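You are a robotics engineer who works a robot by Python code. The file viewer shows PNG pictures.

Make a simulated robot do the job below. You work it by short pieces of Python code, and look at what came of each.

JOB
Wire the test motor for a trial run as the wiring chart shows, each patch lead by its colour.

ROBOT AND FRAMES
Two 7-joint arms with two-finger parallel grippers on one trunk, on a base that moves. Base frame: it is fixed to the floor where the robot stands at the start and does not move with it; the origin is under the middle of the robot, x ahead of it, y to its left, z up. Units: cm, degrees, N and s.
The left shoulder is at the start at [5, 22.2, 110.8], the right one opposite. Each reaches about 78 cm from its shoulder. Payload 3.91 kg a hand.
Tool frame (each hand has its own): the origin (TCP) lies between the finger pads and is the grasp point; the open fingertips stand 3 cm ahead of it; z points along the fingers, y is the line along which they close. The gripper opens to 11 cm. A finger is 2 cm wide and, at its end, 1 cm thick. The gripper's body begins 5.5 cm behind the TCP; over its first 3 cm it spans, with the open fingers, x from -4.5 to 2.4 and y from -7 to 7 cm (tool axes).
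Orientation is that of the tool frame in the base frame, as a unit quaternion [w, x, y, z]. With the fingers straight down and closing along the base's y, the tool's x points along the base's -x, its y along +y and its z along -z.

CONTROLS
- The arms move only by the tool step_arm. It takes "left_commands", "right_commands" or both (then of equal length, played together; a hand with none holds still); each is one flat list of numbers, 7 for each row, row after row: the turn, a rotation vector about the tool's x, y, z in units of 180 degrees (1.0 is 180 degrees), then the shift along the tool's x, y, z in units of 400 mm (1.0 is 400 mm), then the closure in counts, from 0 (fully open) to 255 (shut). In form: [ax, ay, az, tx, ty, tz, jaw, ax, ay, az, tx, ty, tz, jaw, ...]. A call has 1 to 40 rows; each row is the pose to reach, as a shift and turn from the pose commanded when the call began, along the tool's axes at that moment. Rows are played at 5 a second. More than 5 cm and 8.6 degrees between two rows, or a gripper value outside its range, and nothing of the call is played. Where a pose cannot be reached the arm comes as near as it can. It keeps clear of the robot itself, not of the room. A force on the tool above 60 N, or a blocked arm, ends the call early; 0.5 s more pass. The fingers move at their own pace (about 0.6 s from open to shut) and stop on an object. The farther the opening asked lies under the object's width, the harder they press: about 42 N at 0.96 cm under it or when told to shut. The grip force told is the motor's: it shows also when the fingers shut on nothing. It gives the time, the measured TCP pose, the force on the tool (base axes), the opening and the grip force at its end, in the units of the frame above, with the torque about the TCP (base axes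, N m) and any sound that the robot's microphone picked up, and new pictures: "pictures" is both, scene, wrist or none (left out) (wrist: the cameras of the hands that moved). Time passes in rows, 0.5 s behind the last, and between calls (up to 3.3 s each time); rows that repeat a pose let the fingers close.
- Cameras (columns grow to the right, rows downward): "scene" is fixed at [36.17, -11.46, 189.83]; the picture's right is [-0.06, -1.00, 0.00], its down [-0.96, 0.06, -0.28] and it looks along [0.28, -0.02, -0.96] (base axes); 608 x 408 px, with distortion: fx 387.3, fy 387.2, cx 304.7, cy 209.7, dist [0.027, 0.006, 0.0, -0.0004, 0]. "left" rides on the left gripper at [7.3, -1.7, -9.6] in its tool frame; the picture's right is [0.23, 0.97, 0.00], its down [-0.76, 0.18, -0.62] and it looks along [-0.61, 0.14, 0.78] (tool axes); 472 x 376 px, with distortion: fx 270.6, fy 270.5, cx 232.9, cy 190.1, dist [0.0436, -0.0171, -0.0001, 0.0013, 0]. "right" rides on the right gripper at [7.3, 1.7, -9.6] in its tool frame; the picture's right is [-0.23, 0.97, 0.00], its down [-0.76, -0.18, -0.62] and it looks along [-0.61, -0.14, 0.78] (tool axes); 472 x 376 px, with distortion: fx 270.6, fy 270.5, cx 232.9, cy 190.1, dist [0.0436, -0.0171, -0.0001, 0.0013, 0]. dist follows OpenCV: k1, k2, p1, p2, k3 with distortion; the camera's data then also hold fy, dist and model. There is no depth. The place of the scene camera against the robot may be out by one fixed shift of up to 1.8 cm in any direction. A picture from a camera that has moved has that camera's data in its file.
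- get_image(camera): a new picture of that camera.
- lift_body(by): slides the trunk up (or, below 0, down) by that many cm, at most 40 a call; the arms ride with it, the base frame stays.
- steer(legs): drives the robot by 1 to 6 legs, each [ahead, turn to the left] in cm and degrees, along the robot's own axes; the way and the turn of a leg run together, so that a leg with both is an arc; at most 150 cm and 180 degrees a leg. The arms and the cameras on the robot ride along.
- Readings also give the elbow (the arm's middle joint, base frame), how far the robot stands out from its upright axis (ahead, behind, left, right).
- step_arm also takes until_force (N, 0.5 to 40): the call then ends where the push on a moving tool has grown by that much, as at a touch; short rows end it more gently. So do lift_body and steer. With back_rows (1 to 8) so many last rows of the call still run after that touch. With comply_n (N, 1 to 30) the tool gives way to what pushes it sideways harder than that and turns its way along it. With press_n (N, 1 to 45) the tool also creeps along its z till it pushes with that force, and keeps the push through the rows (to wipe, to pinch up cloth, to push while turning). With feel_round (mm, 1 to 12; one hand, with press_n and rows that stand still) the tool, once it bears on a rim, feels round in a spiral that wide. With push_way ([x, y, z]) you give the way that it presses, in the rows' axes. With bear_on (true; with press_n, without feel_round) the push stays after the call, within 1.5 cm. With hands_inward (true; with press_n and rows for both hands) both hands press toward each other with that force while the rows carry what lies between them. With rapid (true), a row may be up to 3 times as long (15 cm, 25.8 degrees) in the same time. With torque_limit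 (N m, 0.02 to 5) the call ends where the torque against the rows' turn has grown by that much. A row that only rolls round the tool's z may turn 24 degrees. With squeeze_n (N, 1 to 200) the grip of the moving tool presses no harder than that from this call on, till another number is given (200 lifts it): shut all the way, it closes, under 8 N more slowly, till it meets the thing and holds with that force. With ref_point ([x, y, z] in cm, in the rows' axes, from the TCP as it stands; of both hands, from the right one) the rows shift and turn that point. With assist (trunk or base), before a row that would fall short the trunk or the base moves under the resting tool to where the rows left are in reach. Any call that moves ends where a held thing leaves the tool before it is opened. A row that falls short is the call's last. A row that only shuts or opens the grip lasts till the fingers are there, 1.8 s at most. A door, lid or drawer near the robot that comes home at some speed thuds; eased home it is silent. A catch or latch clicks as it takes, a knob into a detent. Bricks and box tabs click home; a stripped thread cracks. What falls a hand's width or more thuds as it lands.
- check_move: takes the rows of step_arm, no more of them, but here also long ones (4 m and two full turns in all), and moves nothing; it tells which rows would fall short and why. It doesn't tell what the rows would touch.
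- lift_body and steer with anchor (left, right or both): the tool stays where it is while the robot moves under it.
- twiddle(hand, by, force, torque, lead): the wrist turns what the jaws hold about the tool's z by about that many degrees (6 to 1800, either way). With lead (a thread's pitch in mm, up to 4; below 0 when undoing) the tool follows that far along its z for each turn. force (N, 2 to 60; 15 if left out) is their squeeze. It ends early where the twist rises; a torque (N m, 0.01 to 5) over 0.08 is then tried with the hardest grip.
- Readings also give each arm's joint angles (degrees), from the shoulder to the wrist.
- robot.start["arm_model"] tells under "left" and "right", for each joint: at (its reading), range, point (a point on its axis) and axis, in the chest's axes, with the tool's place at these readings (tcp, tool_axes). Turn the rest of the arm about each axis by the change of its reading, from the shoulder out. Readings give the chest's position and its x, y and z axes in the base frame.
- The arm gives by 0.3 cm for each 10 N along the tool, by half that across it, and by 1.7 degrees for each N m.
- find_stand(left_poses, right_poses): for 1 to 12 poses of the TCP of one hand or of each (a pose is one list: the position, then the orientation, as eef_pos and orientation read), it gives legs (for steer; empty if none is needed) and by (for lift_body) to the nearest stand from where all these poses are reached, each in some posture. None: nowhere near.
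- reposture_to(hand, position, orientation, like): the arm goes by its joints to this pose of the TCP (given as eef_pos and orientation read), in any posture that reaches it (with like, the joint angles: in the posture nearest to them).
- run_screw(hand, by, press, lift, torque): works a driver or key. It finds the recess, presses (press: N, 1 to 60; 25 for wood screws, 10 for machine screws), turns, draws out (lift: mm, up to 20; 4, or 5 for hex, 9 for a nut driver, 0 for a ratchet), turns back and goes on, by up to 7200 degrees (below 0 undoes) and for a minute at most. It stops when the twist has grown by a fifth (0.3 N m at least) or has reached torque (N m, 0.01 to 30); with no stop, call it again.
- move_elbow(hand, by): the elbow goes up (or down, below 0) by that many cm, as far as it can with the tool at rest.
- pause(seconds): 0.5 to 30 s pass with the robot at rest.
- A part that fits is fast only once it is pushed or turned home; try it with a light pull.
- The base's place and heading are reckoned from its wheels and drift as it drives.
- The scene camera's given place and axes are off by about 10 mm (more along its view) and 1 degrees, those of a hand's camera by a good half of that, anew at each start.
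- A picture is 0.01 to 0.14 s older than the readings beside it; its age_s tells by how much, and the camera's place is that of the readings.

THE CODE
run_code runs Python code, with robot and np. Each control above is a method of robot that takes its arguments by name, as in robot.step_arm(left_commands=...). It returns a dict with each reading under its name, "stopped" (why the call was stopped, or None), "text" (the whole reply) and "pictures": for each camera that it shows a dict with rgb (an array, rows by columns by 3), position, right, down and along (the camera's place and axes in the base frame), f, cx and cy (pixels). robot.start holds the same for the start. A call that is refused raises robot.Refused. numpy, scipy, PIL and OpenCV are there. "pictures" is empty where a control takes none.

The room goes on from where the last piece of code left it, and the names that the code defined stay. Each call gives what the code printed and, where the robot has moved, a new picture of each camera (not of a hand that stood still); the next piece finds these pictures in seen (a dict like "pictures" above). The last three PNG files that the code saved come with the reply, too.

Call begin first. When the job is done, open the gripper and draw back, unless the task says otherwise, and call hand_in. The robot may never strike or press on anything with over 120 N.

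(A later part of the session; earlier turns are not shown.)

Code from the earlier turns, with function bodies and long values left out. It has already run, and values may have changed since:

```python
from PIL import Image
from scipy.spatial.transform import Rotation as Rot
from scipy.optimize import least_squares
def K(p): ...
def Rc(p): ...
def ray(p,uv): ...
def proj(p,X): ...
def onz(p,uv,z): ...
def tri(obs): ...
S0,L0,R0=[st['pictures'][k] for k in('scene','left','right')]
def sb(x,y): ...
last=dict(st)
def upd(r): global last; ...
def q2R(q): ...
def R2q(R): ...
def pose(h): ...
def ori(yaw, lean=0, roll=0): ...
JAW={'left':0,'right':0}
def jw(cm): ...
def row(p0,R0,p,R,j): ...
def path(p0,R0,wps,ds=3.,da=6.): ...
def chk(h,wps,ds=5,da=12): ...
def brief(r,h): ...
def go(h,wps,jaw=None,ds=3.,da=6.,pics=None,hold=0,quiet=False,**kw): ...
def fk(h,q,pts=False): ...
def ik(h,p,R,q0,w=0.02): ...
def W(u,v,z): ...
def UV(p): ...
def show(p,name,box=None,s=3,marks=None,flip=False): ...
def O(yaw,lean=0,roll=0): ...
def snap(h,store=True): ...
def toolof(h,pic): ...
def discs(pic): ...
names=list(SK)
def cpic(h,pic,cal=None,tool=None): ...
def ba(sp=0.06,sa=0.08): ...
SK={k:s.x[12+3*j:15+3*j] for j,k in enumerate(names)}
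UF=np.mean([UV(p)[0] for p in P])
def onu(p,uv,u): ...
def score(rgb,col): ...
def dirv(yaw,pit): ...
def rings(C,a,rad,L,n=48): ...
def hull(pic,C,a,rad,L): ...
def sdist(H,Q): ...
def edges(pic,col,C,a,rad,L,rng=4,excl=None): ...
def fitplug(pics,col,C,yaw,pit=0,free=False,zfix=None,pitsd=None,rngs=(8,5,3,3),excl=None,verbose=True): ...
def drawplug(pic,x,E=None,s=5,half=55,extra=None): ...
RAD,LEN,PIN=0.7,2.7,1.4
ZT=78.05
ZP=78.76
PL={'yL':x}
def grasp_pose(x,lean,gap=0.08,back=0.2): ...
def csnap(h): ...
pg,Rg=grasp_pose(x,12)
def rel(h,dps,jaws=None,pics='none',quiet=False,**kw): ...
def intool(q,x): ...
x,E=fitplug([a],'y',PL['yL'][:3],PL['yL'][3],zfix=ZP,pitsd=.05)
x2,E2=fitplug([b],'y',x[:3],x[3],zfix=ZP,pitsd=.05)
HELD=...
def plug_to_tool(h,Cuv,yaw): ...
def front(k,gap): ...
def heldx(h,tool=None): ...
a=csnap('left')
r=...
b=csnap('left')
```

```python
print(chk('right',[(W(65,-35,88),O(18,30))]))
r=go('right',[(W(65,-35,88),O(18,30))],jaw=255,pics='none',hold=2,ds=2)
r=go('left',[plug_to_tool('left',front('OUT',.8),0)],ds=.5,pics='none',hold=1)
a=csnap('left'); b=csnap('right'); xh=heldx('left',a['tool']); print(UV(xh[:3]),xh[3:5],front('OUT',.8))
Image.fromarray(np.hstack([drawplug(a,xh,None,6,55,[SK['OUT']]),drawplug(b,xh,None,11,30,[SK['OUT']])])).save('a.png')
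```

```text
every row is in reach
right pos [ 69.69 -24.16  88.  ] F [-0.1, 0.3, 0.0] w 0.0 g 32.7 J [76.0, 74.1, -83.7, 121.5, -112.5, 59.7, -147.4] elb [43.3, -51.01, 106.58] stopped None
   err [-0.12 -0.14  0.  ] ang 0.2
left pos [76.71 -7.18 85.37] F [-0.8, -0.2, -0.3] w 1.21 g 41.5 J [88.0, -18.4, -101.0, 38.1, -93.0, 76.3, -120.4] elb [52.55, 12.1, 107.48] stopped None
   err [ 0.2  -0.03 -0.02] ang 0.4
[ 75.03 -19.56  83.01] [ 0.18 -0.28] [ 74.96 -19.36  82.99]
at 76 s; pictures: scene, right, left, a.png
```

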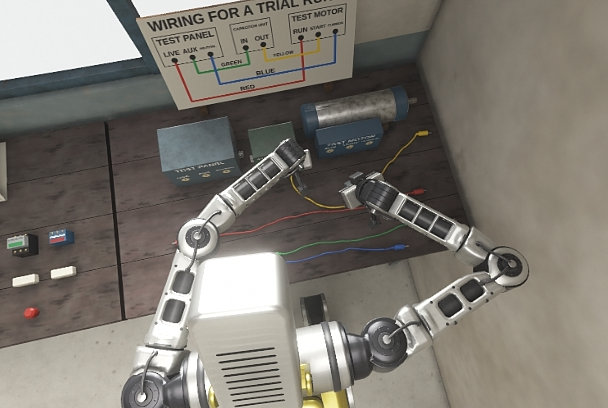

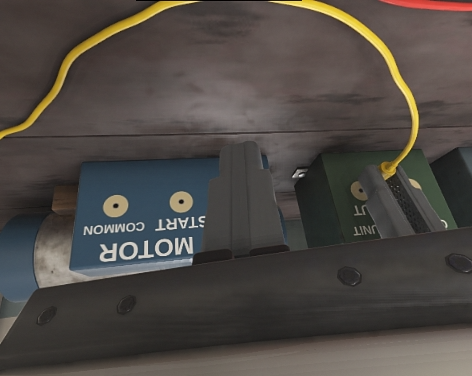

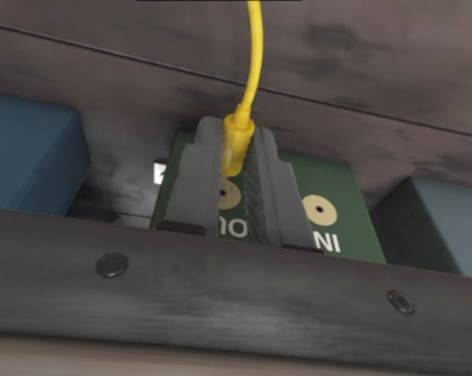

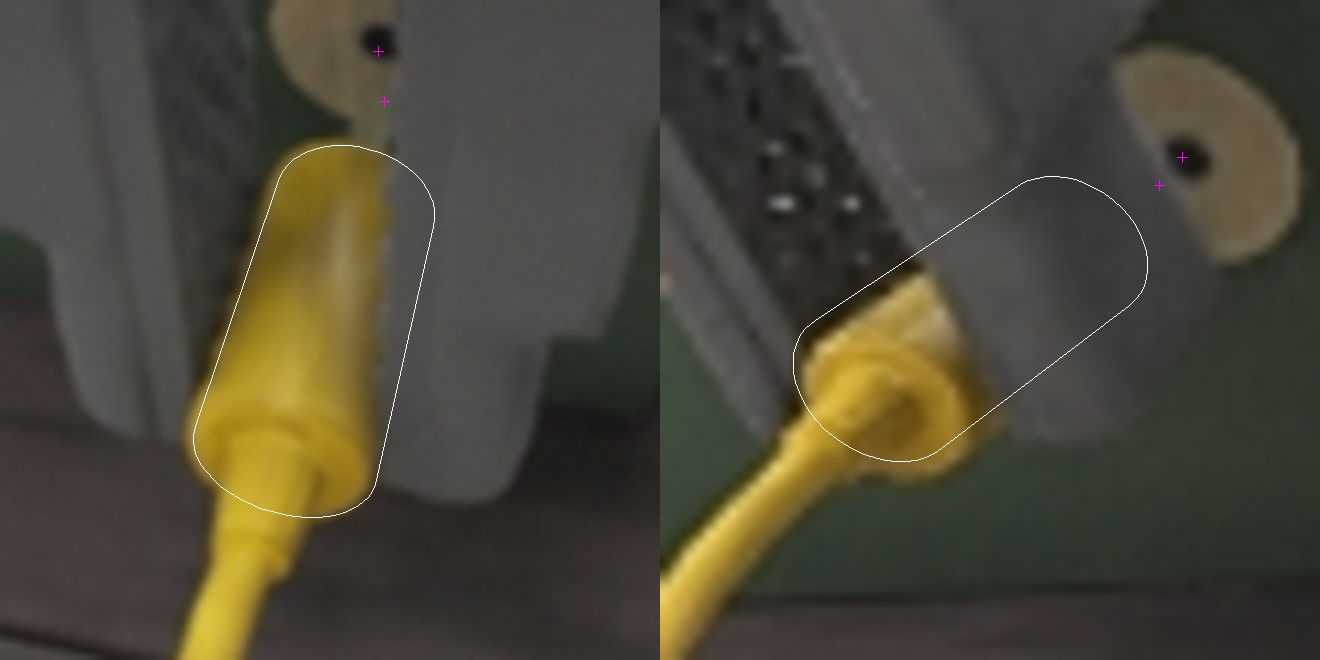

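```python
EU,EV,EZ=W(1,0,0),W(0,1,0),np.array([0,0,1.])
def depth(h):
    x=heldx(h); return UV(x[:3]+dirv(x[3],x[4])*(LEN/2+PIN))[0]-UF
def adv(h,d,step=.08,uf=5,**kw):
    n=max(1,int(np.ceil(abs(d)/step))); r=rel(h,[EU*d*(i+1)/n for i in range(n)]+[EU*d]*2,until_force=uf,**kw); print('   depth %.2f'%depth(h), [l for l in r['text'].split('\n') if 'sound' in l or 'hear' in l]); return r
r=rel('left',[EV*.07+EZ*.03]*2); print(depth('left'))
r=adv('left',1.2,uf=4)
if not r['stopped']: r=adv('left',.4,uf=6)
print(r['text'])
a=csnap('left'); b=csnap('right'); xh=heldx('left',a['tool'])
Image.fromarray(np.hstack([drawplug(a,xh,None,6,55,[SK['OUT']]),drawplug(b,xh,None,11,30,[SK['OUT']])])).save('a.png')
```

```text
left uv [ 74.54 -19.49  85.39] Fuv [-0.06 -0.39 -0.6 ] M [-0.01, 0.0, 0.0] w 1.21 g 42.2 None
-0.6158231042387285
left uv [ 75.3  -19.55  85.42] Fuv [0.13 1.4  0.3 ] M [0.01, -0.02, 0.01] w 1.21 g 41.9 stopped in row 13 (left hand): the force on the tool changed by as much as was asked; the commanded pose now lies on the row's line, as far along as the tool got
   depth 0.14 []
time: 79.6
left_eef_pos: [77.47, -7.1, 85.42]
left_orientation: [0.1, -0.082, 0.992, 0.009]
left_contact_force: [-0.1, 1.4, 0.3]
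left_moment: [0.01, -0.02, 0.01]
left_gripper_width: 1.21
left_grasp_force: 41.9
left_joint angles: [87.6, -19.9, -100.8, 33.6, -92.6, 76.3, -123.4]
left_elbow: [52.47, 11.07, 107.69]
right_eef_pos: [69.7, -24.17, 88.02]
right_orientation: [0.251, -0.228, 0.939, 0.063]
right_contact_force: [-1.0, -0.5, -0.5]
right_moment: [0.01, 0.01, 0.0]
right_gripper_width: 0.0
right_grasp_force: 32.7
right_joint angles: [76.1, 74.1, -83.7, 121.5, -112.4, 59.8, -147.3]
right_elbow: [43.3, -51.01, 106.58]
left joints allow a turn about the tool's z of: [40.0, -290.0]
trunk travel left (down, up): [-33.2, 15.1]
robot x, y, heading: [21.63, -3.19, 7.9]
stands out: [58.0, 29.3, 29.3, 56.7]
chest position: [21.61, -3.33, 109.03]
chest axes: [[0.9905, 0.1376, 0.0], [-0.1376, 0.9905, 0.0001], [0.0, -0.0001, 1.0]]
stopped in row 13 (left hand): the force on the tool changed by as much as was asked; the commanded pose now lies on the row's line, as far along as the tool got
at 80 s; pictures: scene, left, a.png
```

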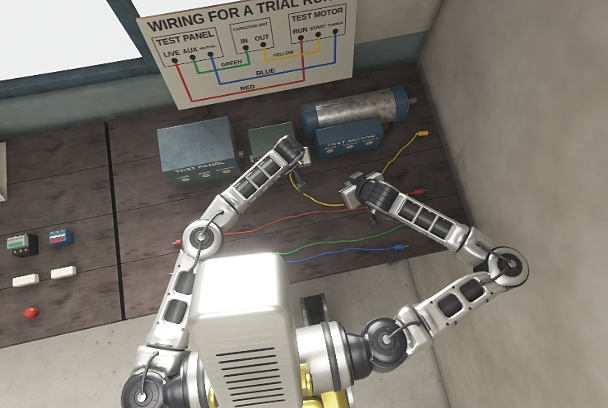

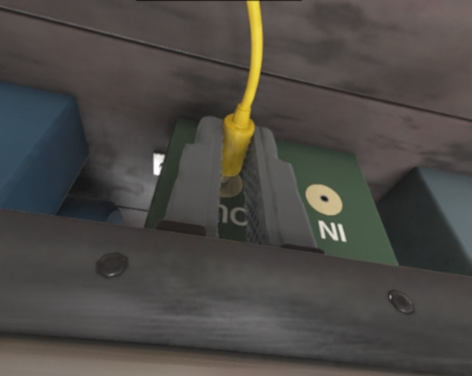

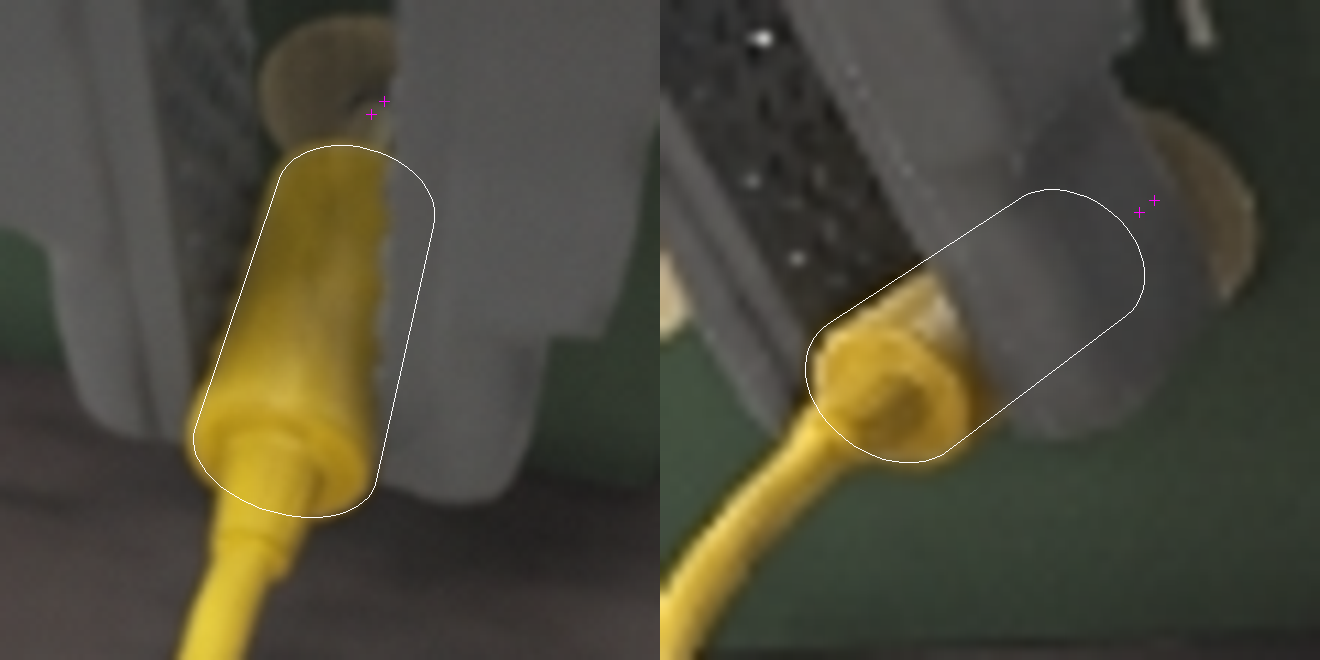

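```python
r=rel('left',[EV*.08]*3)
r=adv('left',.6,step=.06,uf=10)
a=csnap('left'); b=csnap('right'); xh=heldx('left',a['tool'])
Image.fromarray(np.hstack([drawplug(a,xh,None,6,55,[SK['OUT']]),drawplug(b,xh,None,11,30,[SK['OUT']])])).save('a.png')
```

```text
left uv [ 75.3  -19.55  85.4 ] Fuv [-0.15  1.54  1.7 ] M [0.01, -0.05, 0.02] w 1.21 g 42.0 None
left uv [ 75.91 -19.54  85.44] Fuv [-2.59 -0.99  1.4 ] M [0.0, 0.03, 0.01] w 1.21 g 42.0 None
   depth 0.74 []
at 83 s; pictures: scene, left, a.png
```

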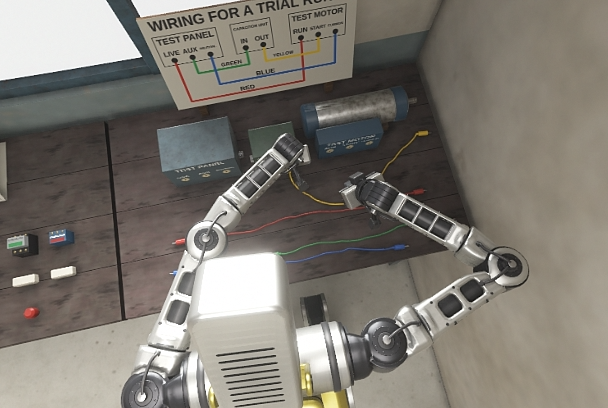

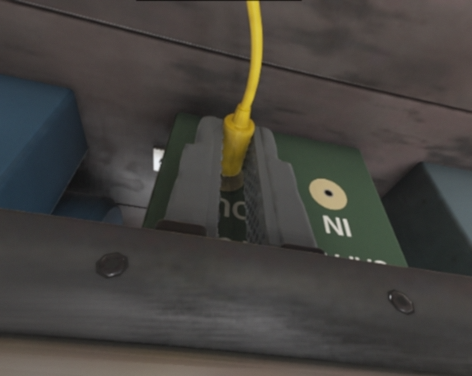

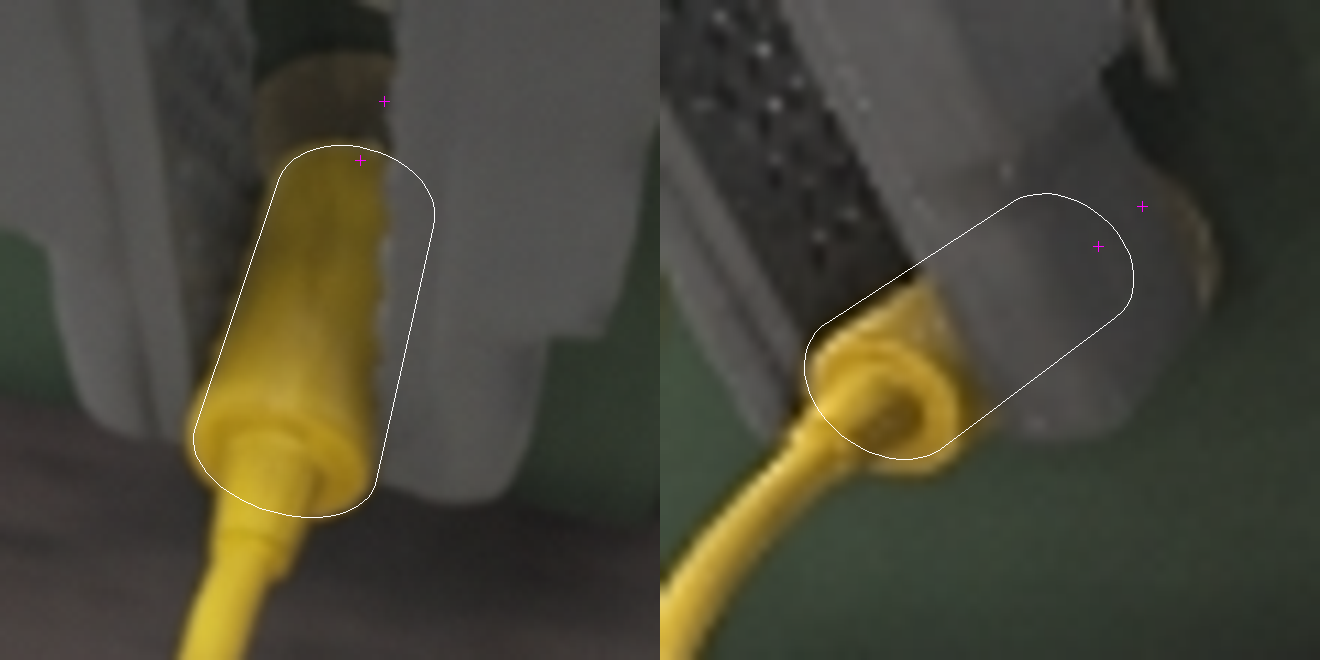

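```python
r=adv('left',.5,step=.06,uf=12)
r=adv('left',.4,step=.05,uf=12)
print(r['text'])
a=csnap('left'); b=csnap('right'); xh=heldx('left',a['tool'])
Image.fromarray(np.hstack([drawplug(a,xh,None,6,55,[SK['OUT']]),drawplug(b,xh,None,11,30,[SK['OUT']])])).save('a.png')
```

```text
left uv [ 76.18 -19.54  85.49] Fuv [-10.51   0.81   2.5 ] M [0.02, 0.13, 0.04] w 1.21 g 42.1 None
   depth 1.01 []
left uv [ 76.12 -19.37  85.48] Fuv [-11.99   0.45   2.5 ] M [-0.02, 0.22, 0.01] w 1.21 g 42.1 None
   depth 0.95 []
time: 87.5
left_eef_pos: [78.25, -6.79, 85.48]
left_orientation: [0.096, -0.081, 0.992, 0.008]
left_contact_force: [-11.9, -1.5, 2.5]
left_mean force: [-12.15, -0.94, 3.01]
left_moment: [-0.02, 0.22, 0.01]
left_gripper_width: 1.21
left_grasp_force: 42.1
left_joint angles: [85.8, -23.1, -96.0, 25.2, -96.3, 77.7, -128.9]
left_elbow: [51.69, 9.41, 106.58]
right_eef_pos: [69.57, -24.22, 88.09]
right_orientation: [0.251, -0.228, 0.939, 0.062]
right_contact_force: [0.1, -0.4, 0.9]
right_mean force: [-0.42, -0.09, 0.19]
right_moment: [-0.03, -0.01, 0.03]
right_gripper_width: 0.0
right_grasp_force: 31.8
right_joint angles: [76.3, 74.1, -83.5, 121.6, -112.1, 60.1, -147.4]
right_elbow: [43.21, -51.13, 106.14]
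left joints allow a turn about the tool's z of: [0.0, 0.0]
trunk travel left (down, up): [-33.2, 15.1]
robot x, y, heading: [21.62, -3.19, 7.9]
stands out: [58.9, 29.3, 29.3, 56.7]
chest position: [21.63, -3.37, 108.81]
chest axes: [[0.9905, 0.1376, 0.0014], [-0.1376, 0.9905, -0.0001], [-0.0014, -0.0001, 1.0]]
at 88 s; pictures: scene, left, a.png
```

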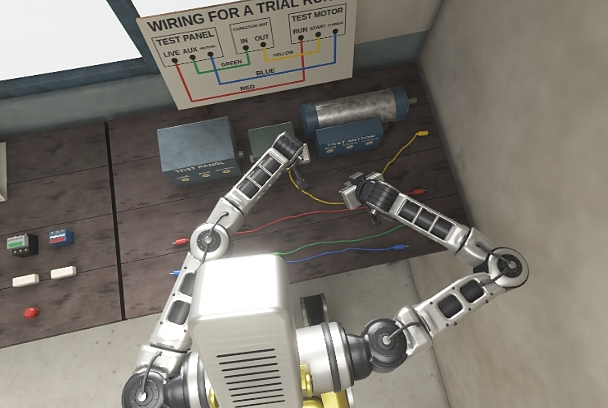

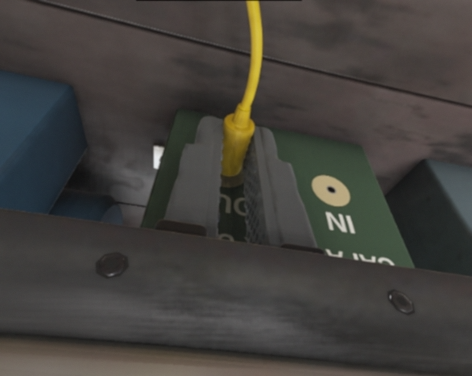

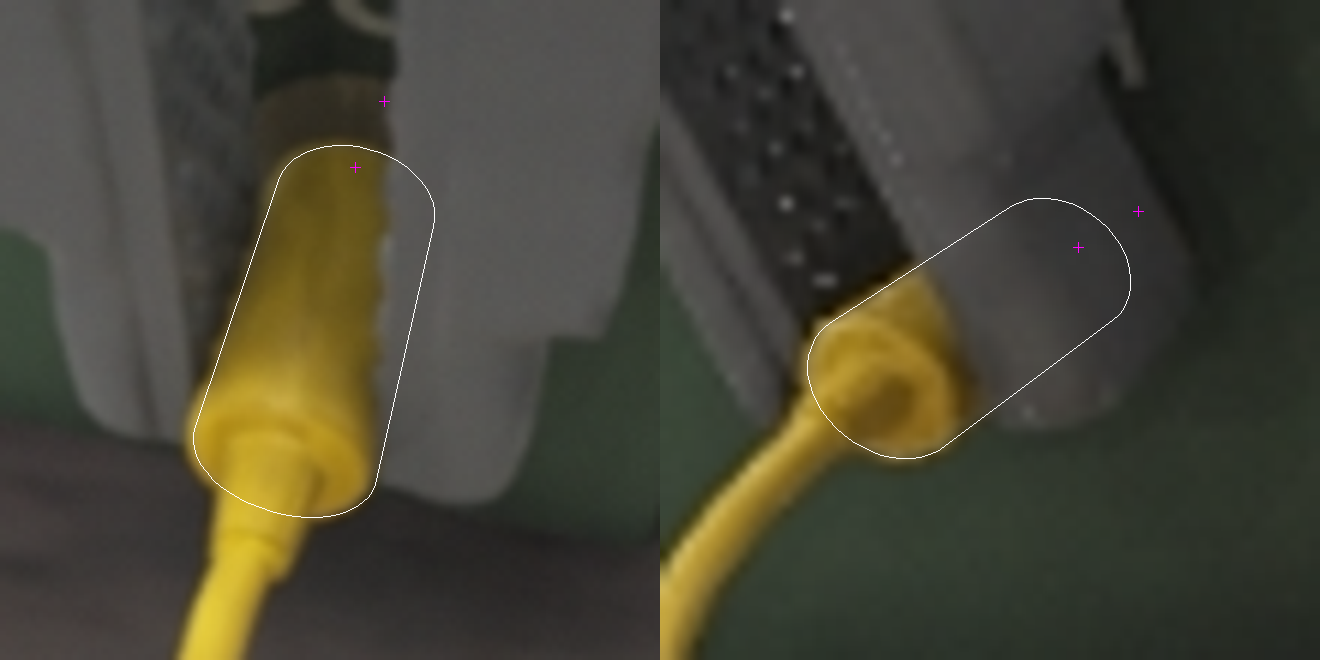

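```python
def meanF(h):
    r=last; return UV(np.array(r.get(h+'_mean force',r[h+'_contact_force'])))
def unload(h,n=6,tol=1.5,k=.014,mx=.2):
    for i in range(n):
        F=meanF(h)
        if np.linalg.norm(F)<tol: break
        d=np.clip(F*k*np.array([1,1,1.5]),-mx,mx); rel(h,[W(*d)]*4)
    return meanF(h)
print(unload('left',8)); print(depth('left'),last['left_joint angles'])
```

```text
left uv [ 76.12 -19.38  85.48] Fuv [-9.14  1.09  1.2 ] M [0.02, 0.19, -0.01] w 1.21 g 42.1 None
left uv [ 76.21 -19.46  85.47] Fuv [-8.39  0.77  0.9 ] M [0.04, 0.14, 0.04] w 1.21 g 42.1 None
left uv [ 76.22 -19.45  85.46] Fuv [-5.87 -0.56  0.1 ] M [-0.01, 0.12, 0.02] w 1.21 g 41.8 None
left uv [ 76.21 -19.45  85.45] Fuv [-2.78 -0.25  0.2 ] M [0.0, 0.05, -0.03] w 1.21 g 42.0 None
left uv [ 76.21 -19.45  85.45] Fuv [-2.79 -0.96  0.4 ] M [-0.03, 0.06, -0.01] w 1.21 g 42.0 None
left uv [ 76.21 -19.44  85.46] Fuv [-0.97 -1.56 -1.4 ] M [-0.07, 0.1, -0.05] w 1.21 g 41.6 None
left uv [ 76.2  -19.44  85.44] Fuv [ 0.62 -3.04  0.2 ] M [-0.07, 0.01, -0.08] w 1.21 g 42.6 None
left uv [ 76.2  -19.45  85.44] Fuv [-0.77 -0.99  0.2 ] M [-0.03, 0.02, -0.04] w 1.21 g 42.4 None
[-0.69 -1.05  0.25]
1.042292975922166 [82.7, -22.3, -87.7, 26.8, -106.7, 79.0, -128.2]
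at 95 s; pictures: scene
```

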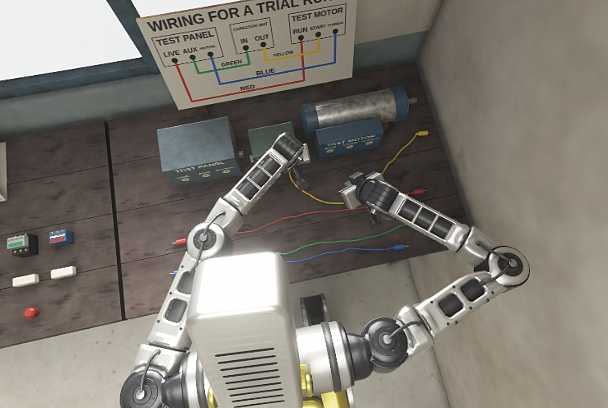

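```python
xh=heldx('left')
r=rel('left',[[0,0,0]]*4,[jw(1.6),jw(2.2),jw(3.2),jw(3.2)])
R=O(0,25); C=xh[:3]; pg=C-0.25*EU-2.3*R[:,2]
r=go('left',[(pg-EU*1.2,R)],ds=.5,da=3,pics='none',hold=1,until_force=5)
a=csnap('left'); b=csnap('right')
x,E=fitplug([a],'y',C,0,zfix=83.0,pitsd=.05)
Image.fromarray(np.hstack([drawplug(a,x,E[0],6,55,[SK['OUT']]),drawplug(b,x,None,11,30,[SK['OUT']])])).save('a.png')
```

```text
left uv [ 76.21 -19.44  85.44] Fuv [-0.67 -0.4   1.2 ] M [-0.04, -0.02, 0.0] w 3.23 g 0.0 None
left pos [76.61 -7.06 85.22] F [-0.6, 0.2, 0.6] w 3.23 g 0.1 J [84.8, -11.6, -97.3, 56.8, -115.3, 74.6, -104.8] elb [53.06, 15.93, 106.43] stopped None
   err [0.08 0.02 0.09] ang 0.2
plug y [ 76.77 -19.43  83.  ] yaw -0.1 pit -0.0 r 0.70 L 2.70 n [43] rms 0.47
at 98 s; pictures: scene, left, a.png
```

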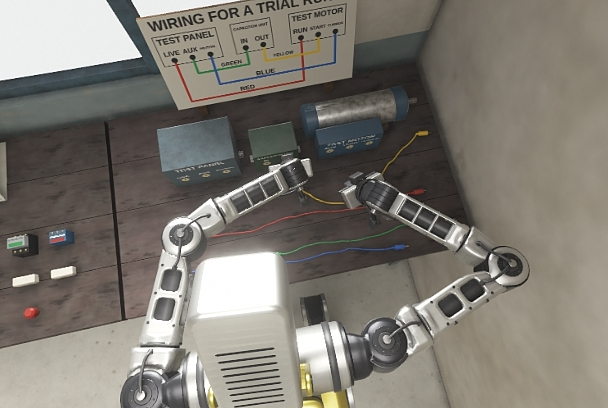

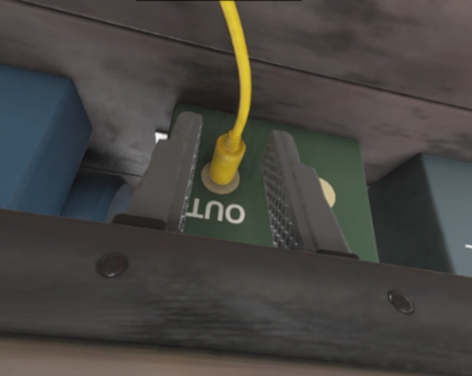

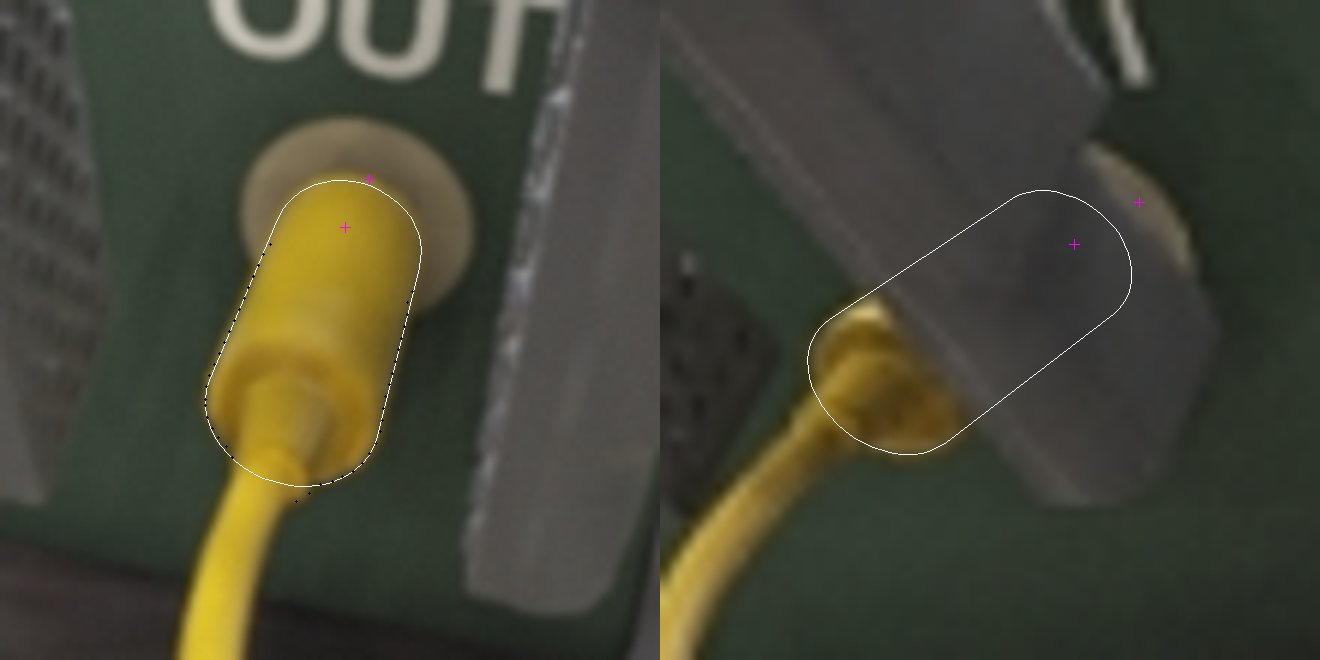

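```python
c,_=intool(a,x); print(c)
p0,R0=pose('left'); tgt=np.array([-.3,.06,2.4]); d=R0@(c-tgt)
r=rel('left',[d/3,2*d/3,d,d])
r=rel('left',[[0,0,0]]*5,[jw(2.4),jw(1.8),jw(1.4),255,255])
HELD['left']=dict(c=tgt,a=R0.T@EU,lean=25,col='y'); print(depth('left'))
for i in range(6):
    r=adv('left',.15,step=.05,uf=15)
    if r['stopped'] or meanF('left')[0]<-22: break
print(r['text'])
```

```text
[-1.2   0.01  2.9 ]
left uv [ 75.34 -19.53  85.23] Fuv [-0.28 -0.46  0.4 ] M [0.05, -0.03, 0.03] w 3.23 g 0.1 None
left uv [ 75.34 -19.5   85.23] Fuv [ 0.23 -0.44 -0.4 ] M [0.02, -0.01, -0.03] w 1.23 g 39.8 None
0.8604106007802983
left uv [ 75.35 -19.51  85.23] Fuv [-5.    0.41  1.7 ] M [0.01, 0.04, 0.07] w 1.23 g 39.0 None
   depth 0.86 []
left uv [ 75.35 -19.52  85.24] Fuv [-6.6   1.79  2.3 ] M [0.04, 0.03, 0.06] w 1.23 g 39.6 None
   depth 0.87 []
left uv [ 75.57 -19.45  85.2 ] Fuv [-9.58  3.39  2.  ] M [0.05, 0.09, 0.11] w 1.23 g 39.3 None
   depth 1.08 []
left uv [ 75.54 -19.5   85.2 ] Fuv [-8.57  3.33  0.5 ] M [0.07, 0.13, 0.15] w 1.23 g 39.8 None
   depth 1.05 ['heard: snap']
left uv [ 75.75 -19.53  85.23] Fuv [-8.85  2.26  1.2 ] M [0.02, 0.16, 0.08] w 1.23 g 39.4 None
   depth 1.26 []
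left uv [ 75.76 -19.52  85.23] Fuv [-13.39   3.62   3.4 ] M [0.07, 0.15, 0.1] w 1.23 g 39.9 None
   depth 1.27 []
time: 107.4
left_eef_pos: [77.92, -7.0, 85.23]
left_orientation: [0.211, -0.081, 0.974, 0.02]
left_contact_force: [-13.8, 1.4, 3.4]
left_mean force: [-13.49, 1.75, 2.96]
left_moment: [0.07, 0.15, 0.1]
left_gripper_width: 1.23
left_grasp_force: 39.9
left_joint angles: [84.4, -13.9, -96.8, 49.9, -113.8, 73.5, -109.3]
left_elbow: [52.8, 14.09, 106.23]
right_eef_pos: [69.59, -24.18, 88.06]
right_orientation: [0.252, -0.229, 0.938, 0.062]
right_contact_force: [-1.0, -0.1, 0.7]
right_mean force: [0.01, 0.06, 0.28]
right_moment: [-0.01, 0.0, 0.01]
right_gripper_width: 0.0
right_grasp_force: 32.4
right_joint angles: [75.7, 74.0, -83.9, 121.4, -112.9, 59.4, -147.2]
right_elbow: [43.36, -51.2, 107.09]
left joints allow a turn about the tool's z of: [60.0, -300.0]
trunk travel left (down, up): [-33.7, 14.6]
robot x, y, heading: [21.62, -3.19, 7.9]
stands out: [57.3, 29.3, 29.3, 56.6]
chest position: [21.63, -3.43, 109.26]
chest axes: [[0.9905, 0.1377, 0.0015], [-0.1377, 0.9905, -0.0003], [-0.0015, 0.0001, 1.0]]
at 107 s; pictures: scene, left
```

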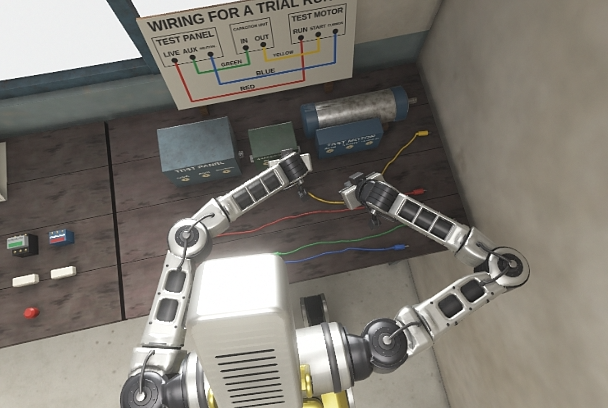

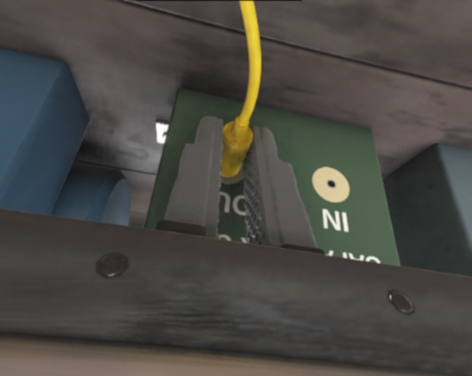

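```python
def upd(r):
    global last
    if 'left_eef_pos' in r: last={k:v for k,v in last.items() if 'mean' not in k}
    last={**last,**r}
    s=[l for l in r.get('text','').split('\n') if l.startswith('heard')]
    if s: print('   >>',s)
    return r
r=adv('left',.2,step=.05,uf=15)
unload('left',8)
r=rel('left',[-EU*.12]*4); print('pull',meanF('left'),depth('left'))
unload('left',3)
r=rel('left',[[0,0,0]]*4,[jw(1.6),jw(2.2),jw(3.4),jw(3.4)])
r=rel('left',[-EU*.5+EZ*.3,-EU*1+EZ*1,-EU*1.2+EZ*2,-EU*1.2+EZ*2])
a=csnap('left'); b=csnap('right')
x,E=fitplug([a,b],'y',W(77.1,-19.4,83),0,zfix=83.0,pitsd=.05)
Image.fromarray(np.hstack([drawplug(a,x,E[0],6,55,[SK['OUT']]),drawplug(b,x,E[1],11,30,[SK['OUT']])])).save('a.png')
```

```text
left uv [ 75.77 -19.53  85.25] Fuv [-18.72   5.1    1.6 ] M [0.1, 0.25, 0.17] w 1.23 g 40.2 None
   depth 1.26 []
left uv [ 75.76 -19.51  85.24] Fuv [-12.24   2.01   1.  ] M [-0.01, 0.19, 0.08] w 1.23 g 39.8 None
left uv [ 75.76 -19.51  85.22] Fuv [-8.47  0.88  0.9 ] M [0.03, 0.13, 0.05] w 1.23 g 39.6 None
left uv [ 75.75 -19.49  85.22] Fuv [-5.82 -0.87  0.  ] M [-0.05, 0.09, 0.02] w 1.23 g 39.3 None
left uv [ 75.75 -19.5   85.21] Fuv [-4.24 -0.52 -0.7 ] M [-0.02, 0.08, -0.03] w 1.23 g 39.2 None
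left uv [ 75.74 -19.5   85.21] Fuv [-3.81 -2.21  0.  ] M [-0.05, 0.07, 0.01] w 1.23 g 39.2 None
left uv [ 75.74 -19.5   85.2 ] Fuv [-2.07 -1.48  0.4 ] M [-0.02, 0.07, -0.02] w 1.23 g 39.6 None
left uv [ 75.74 -19.5   85.2 ] Fuv [-1.34 -2.01 -1.  ] M [-0.02, 0.11, -0.04] w 1.23 g 38.8 None
left uv [ 75.74 -19.5   85.2 ] Fuv [ 0.27 -2.07 -0.1 ] M [-0.04, 0.05, -0.06] w 1.23 g 39.5 None
left uv [ 75.73 -19.49  85.19] Fuv [ 1.31 -4.37 -0.6 ] M [-0.12, -0.02, -0.12] w 1.23 g 39.4 None
pull [ 1.78 -3.64  0.22] 1.2670767606793731
left uv [ 75.73 -19.5   85.19] Fuv [ 0.17 -0.84  0.4 ] M [-0.04, 0.02, -0.06] w 1.23 g 40.1 None
left uv [ 75.76 -19.48  85.19] Fuv [ 0.38  0.44 -0.2 ] M [-0.03, -0.01, 0.01] w 3.39 g 0.0 None
left uv [ 74.45 -19.36  87.15] Fuv [-0.02  1.12 -0.1 ] M [0.02, 0.0, 0.03] w 3.39 g 0.1 None
plug y [ 77.31 -19.31  82.83] yaw -0.3 pit 0.0 r 0.70 L 2.70 n [38, 20] rms 0.53
at 120 s; pictures: scene, left, a.png
```

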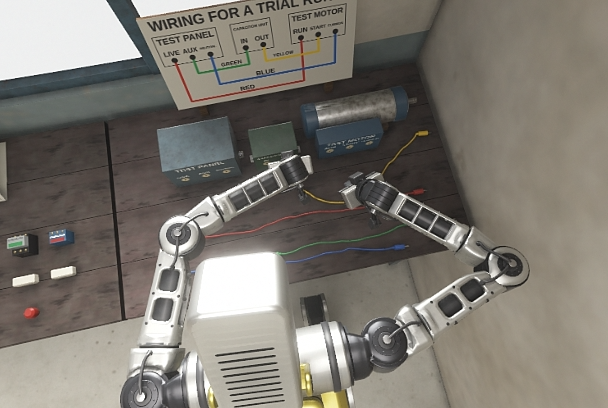

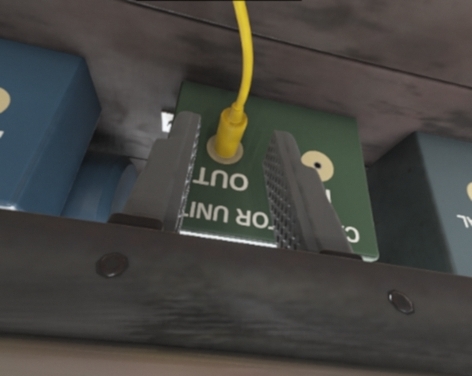

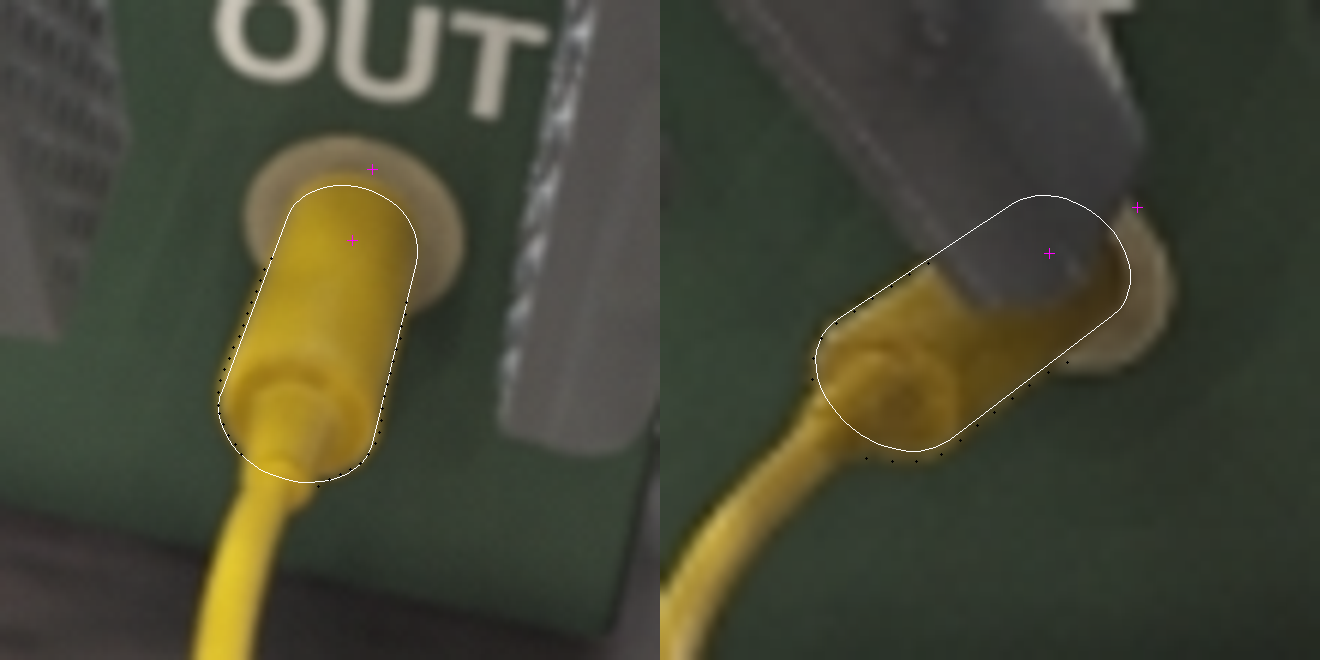

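```python
r=go('left',[(W(72,-19,95),O(0,22)),(W(64,4,98),O(0,20))],pics='none')
# scene camera calibration
px=[sb(204,449),sb(297,430),sb(390,412),sb(570,376),sb(661,358),sb(854,320),sb(943,302),sb(1031,285),sb(438,543)]
X=[SK[k] for k in names]+[PL['yL'][:3]]
def scam(c,pic=S0):
    q=dict(pic); R=Rot.from_rotvec(np.radians(c[3:])).as_matrix()@Rc(S0); q.update(position=S0['position']+c[:3],right=R[:,0],down=R[:,1],along=R[:,2]); return q
s=least_squares(lambda c:np.r_[((proj(scam(c),X)-px)/.4).ravel(),c[:3]/1.8,c[3:]/1.],np.zeros(6)); SCAL=s.x; print(SCAL,np.abs(s.fun[:18]).max()*.4)
SC=scam(SCAL)
for n,uv in dict(yL=sb(438,543),yR=sb(1272,373),rL=sb(184,727),rR=sb(1253,502),gL=sb(603,788),gR=sb(1380,633),bL=sb(173,866),bR=sb(1168,752),yRnow=(421,133),frontR=(476,241),backR=(414,63),frontM=(130,303)).items():
    print(n,UV(onz(SC,uv,ZP)))
r=go('right',[(W(66,-38,98),O(0,20)),(W(72,-52,98),O(-45,15))],jaw=jw(4.2),pics='none',hold=1); print(r['stands out'])
```

```text
left pos [62.56 14.19 97.92] F [0.8, 0.4, 0.8] w 3.39 g 0.1 J [95.6, 38.9, -83.4, 118.2, -101.5, 93.4, -100.4] elb [45.23, 39.57, 112.05] stopped None
   err [ 0.05 -0.12 -0.08] ang 0.5
[-0.67  0.95 -0.95  0.48  0.73  0.97] 0.3040323617670424
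yL [70.5  -2.51 78.76]
yR [ 70.54 -59.62  78.76]
rL [61.72 15.38 78.76]
rR [ 61.99 -55.79  78.76]
gL [ 52.23 -10.14  78.76]
gR [ 51.7  -61.24  78.76]
bL [53.05 17.12 78.76]
bR [ 47.01 -45.79  78.76]
yRnow [ 80.03 -62.05  78.76]
frontR [ 44.05 -67.64  78.76]
backR [104.61 -66.86  78.76]
frontM [47.37 30.96 78.76]
right pos [ 79.28 -39.6   98.02] F [0.2, -0.3, -1.0] w 4.17 g 0.2 J [89.5, 61.0, -76.1, 79.4, -106.0, 95.6, -120.4] elb [49.15, -47.67, 109.78] stopped None
   err [-0.19  0.06  0.02] ang 0.3
[56.5, 29.3, 45.4, 53.5]
at 126 s; pictures: scene, right, left
```

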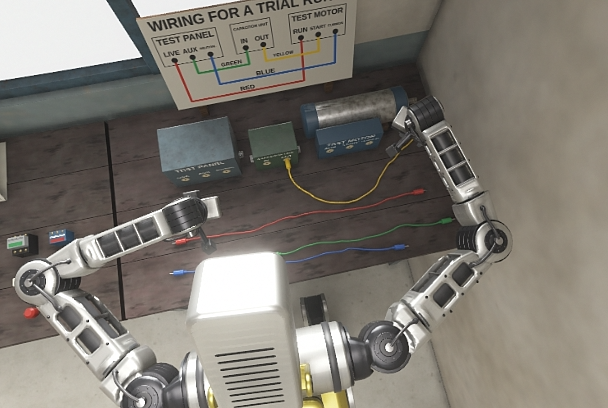

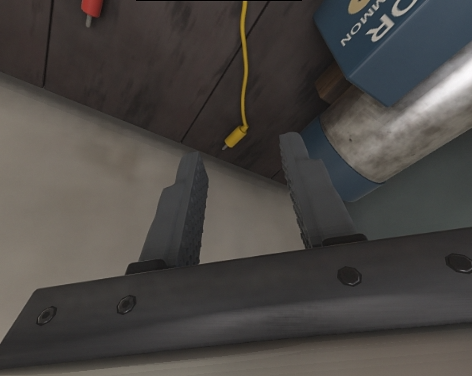

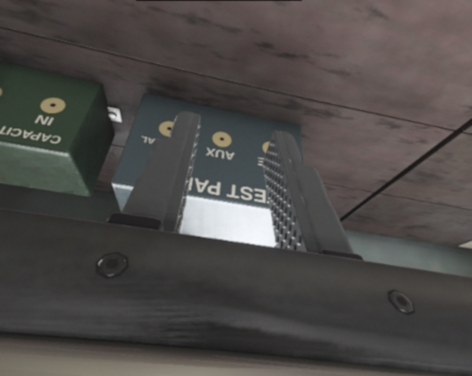

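```python
a=csnap('right'); yv=[a]
C=onz(a,(237,137),ZP); print(UV(C),UV(onz(a,(223,150),ZP)))
x,E=fitplug([a],'y',C,-90,zfix=ZP,pitsd=.05,rngs=(5,3,3))
for uv in[(0,77),(100,112),(182,143),(280,184)]: print('edge',UV(onz(a,uv,ZT)))
r=go('right',[(W(72,-55,92),O(-10,20))],pics='none',hold=1); print(r['stands out'])
b=csnap('right'); yv.append(b)
show(a,'a.png',(150,40,400,240),4,proj(a,[x[:3]]),flip=True); show(b,'b.png',None,3,proj(b,[x[:3]]),flip=False);
```

```text
[ 80.26 -62.69  78.76] [ 79.87 -65.54  78.76]
plug y [ 79.99 -62.7   78.76] yaw -96.8 pit -0.0 r 0.70 L 2.70 n [28] rms 0.28
edge [ 55.52 -68.57  78.05]
edge [ 64.74 -67.97  78.05]
edge [ 74.83 -67.71  78.05]
edge [ 92.32 -68.12  78.05]
right pos [ 79.93 -42.57  91.82] F [-0.6, 0.2, -0.2] w 4.17 g 0.0 J [80.1, 69.2, -76.0, 80.3, -100.9, 75.3, -160.5] elb [45.44, -49.9, 107.69] stopped None
   err [-0.02  0.05 -0.18] ang 0.4
[54.7, 29.3, 45.4, 55.2]
at 128 s; pictures: scene, right, a.png, b.png
```

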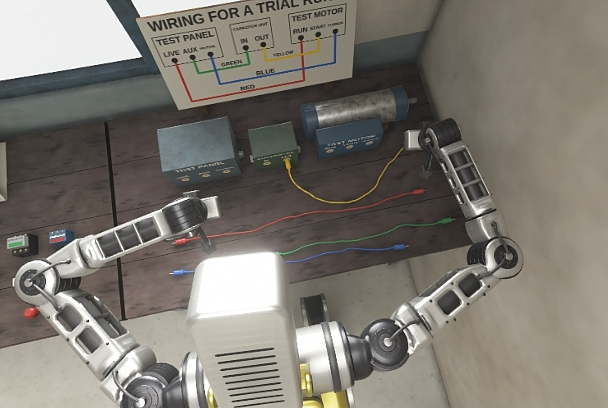

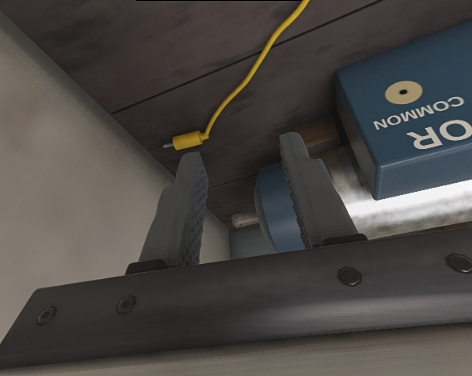

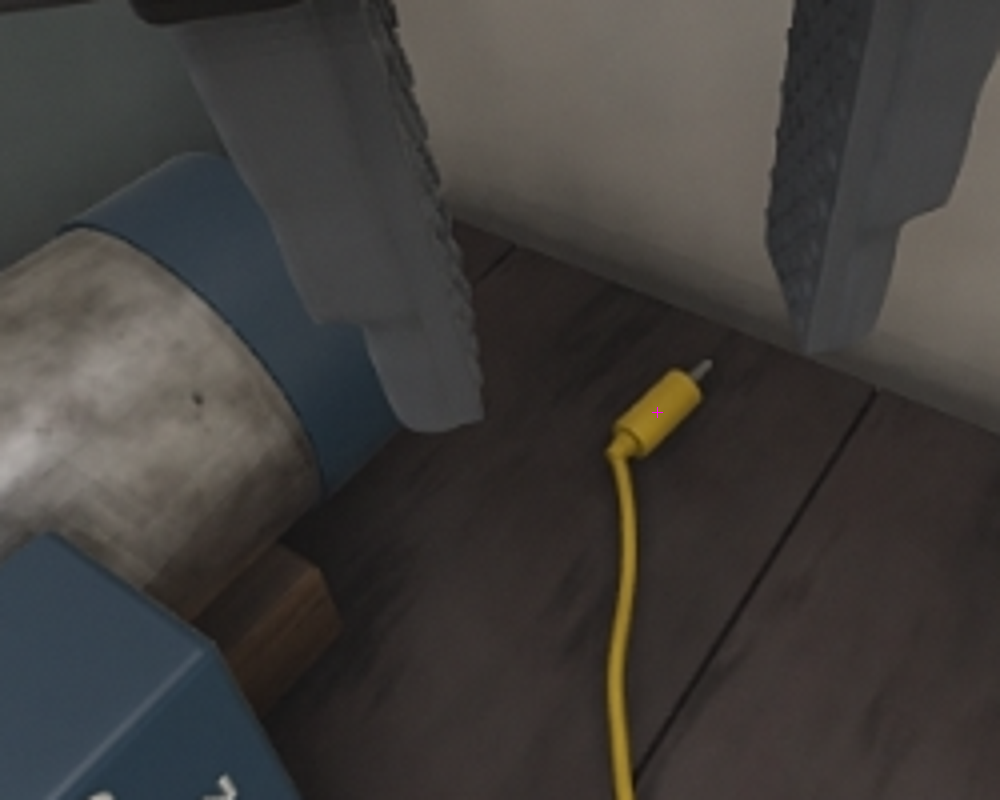

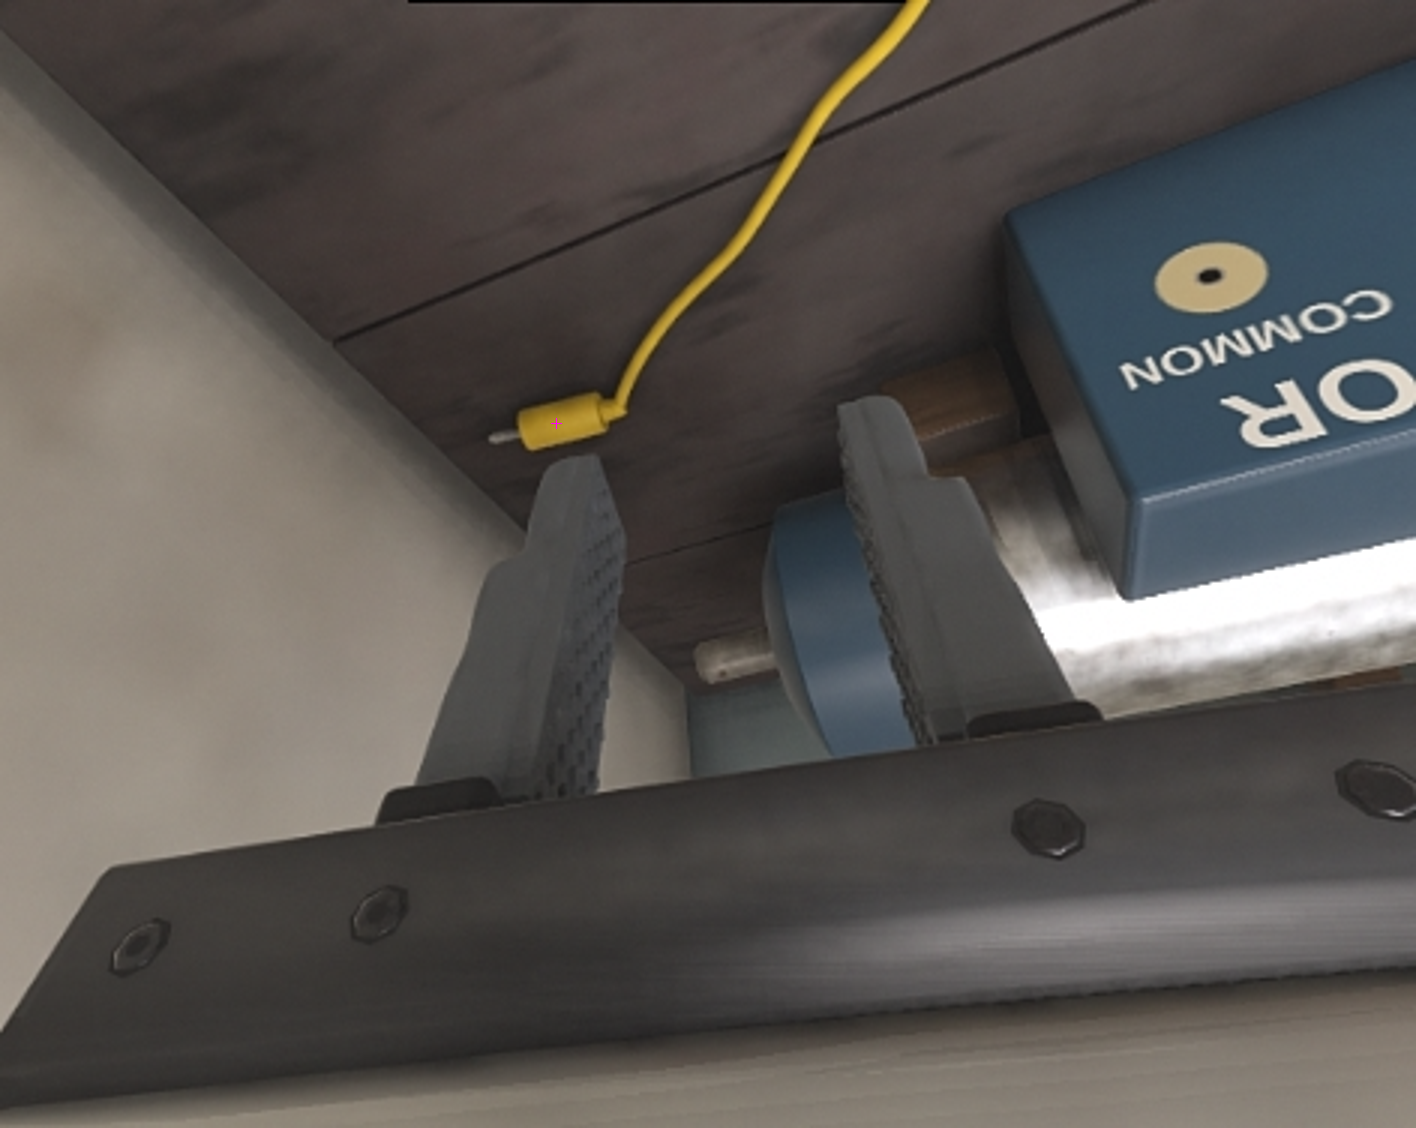

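```python
cab=[UV(onz(b,uv,78.25)) for uv in[(208,135),(215,115),(230,98),(245,83),(261,59),(276,33),(303,3)]]
print(np.array(cab))
a=yv[0]; print(np.array([UV(onz(a,uv,78.25)) for uv in[(245,122),(243,100),(246,72),(244,45),(243,20),(245,2)]]))
print('shaft end',UV(tri([(b,(233,221)),(SC,sb(1243,91))])[0]))
```

```text
[[ 80.75 -60.45  78.25]
 [ 78.64 -58.66  78.25]
 [ 77.45 -56.62  78.25]
 [ 76.57 -54.87  78.25]
 [ 75.08 -52.99  78.25]
 [ 73.63 -51.42  78.25]
 [ 72.48 -49.28  78.25]]
[[ 80.07 -60.52  78.25]
 [ 78.1  -58.07  78.25]
 [ 76.49 -55.15  78.25]
 [ 74.77 -53.03  78.25]
 [ 73.47 -51.3   78.25]
 [ 72.84 -50.08  78.25]]
shaft end [ 88.41 -61.17  84.68]
at 128 s; pictures: none, as the robot has not moved
```

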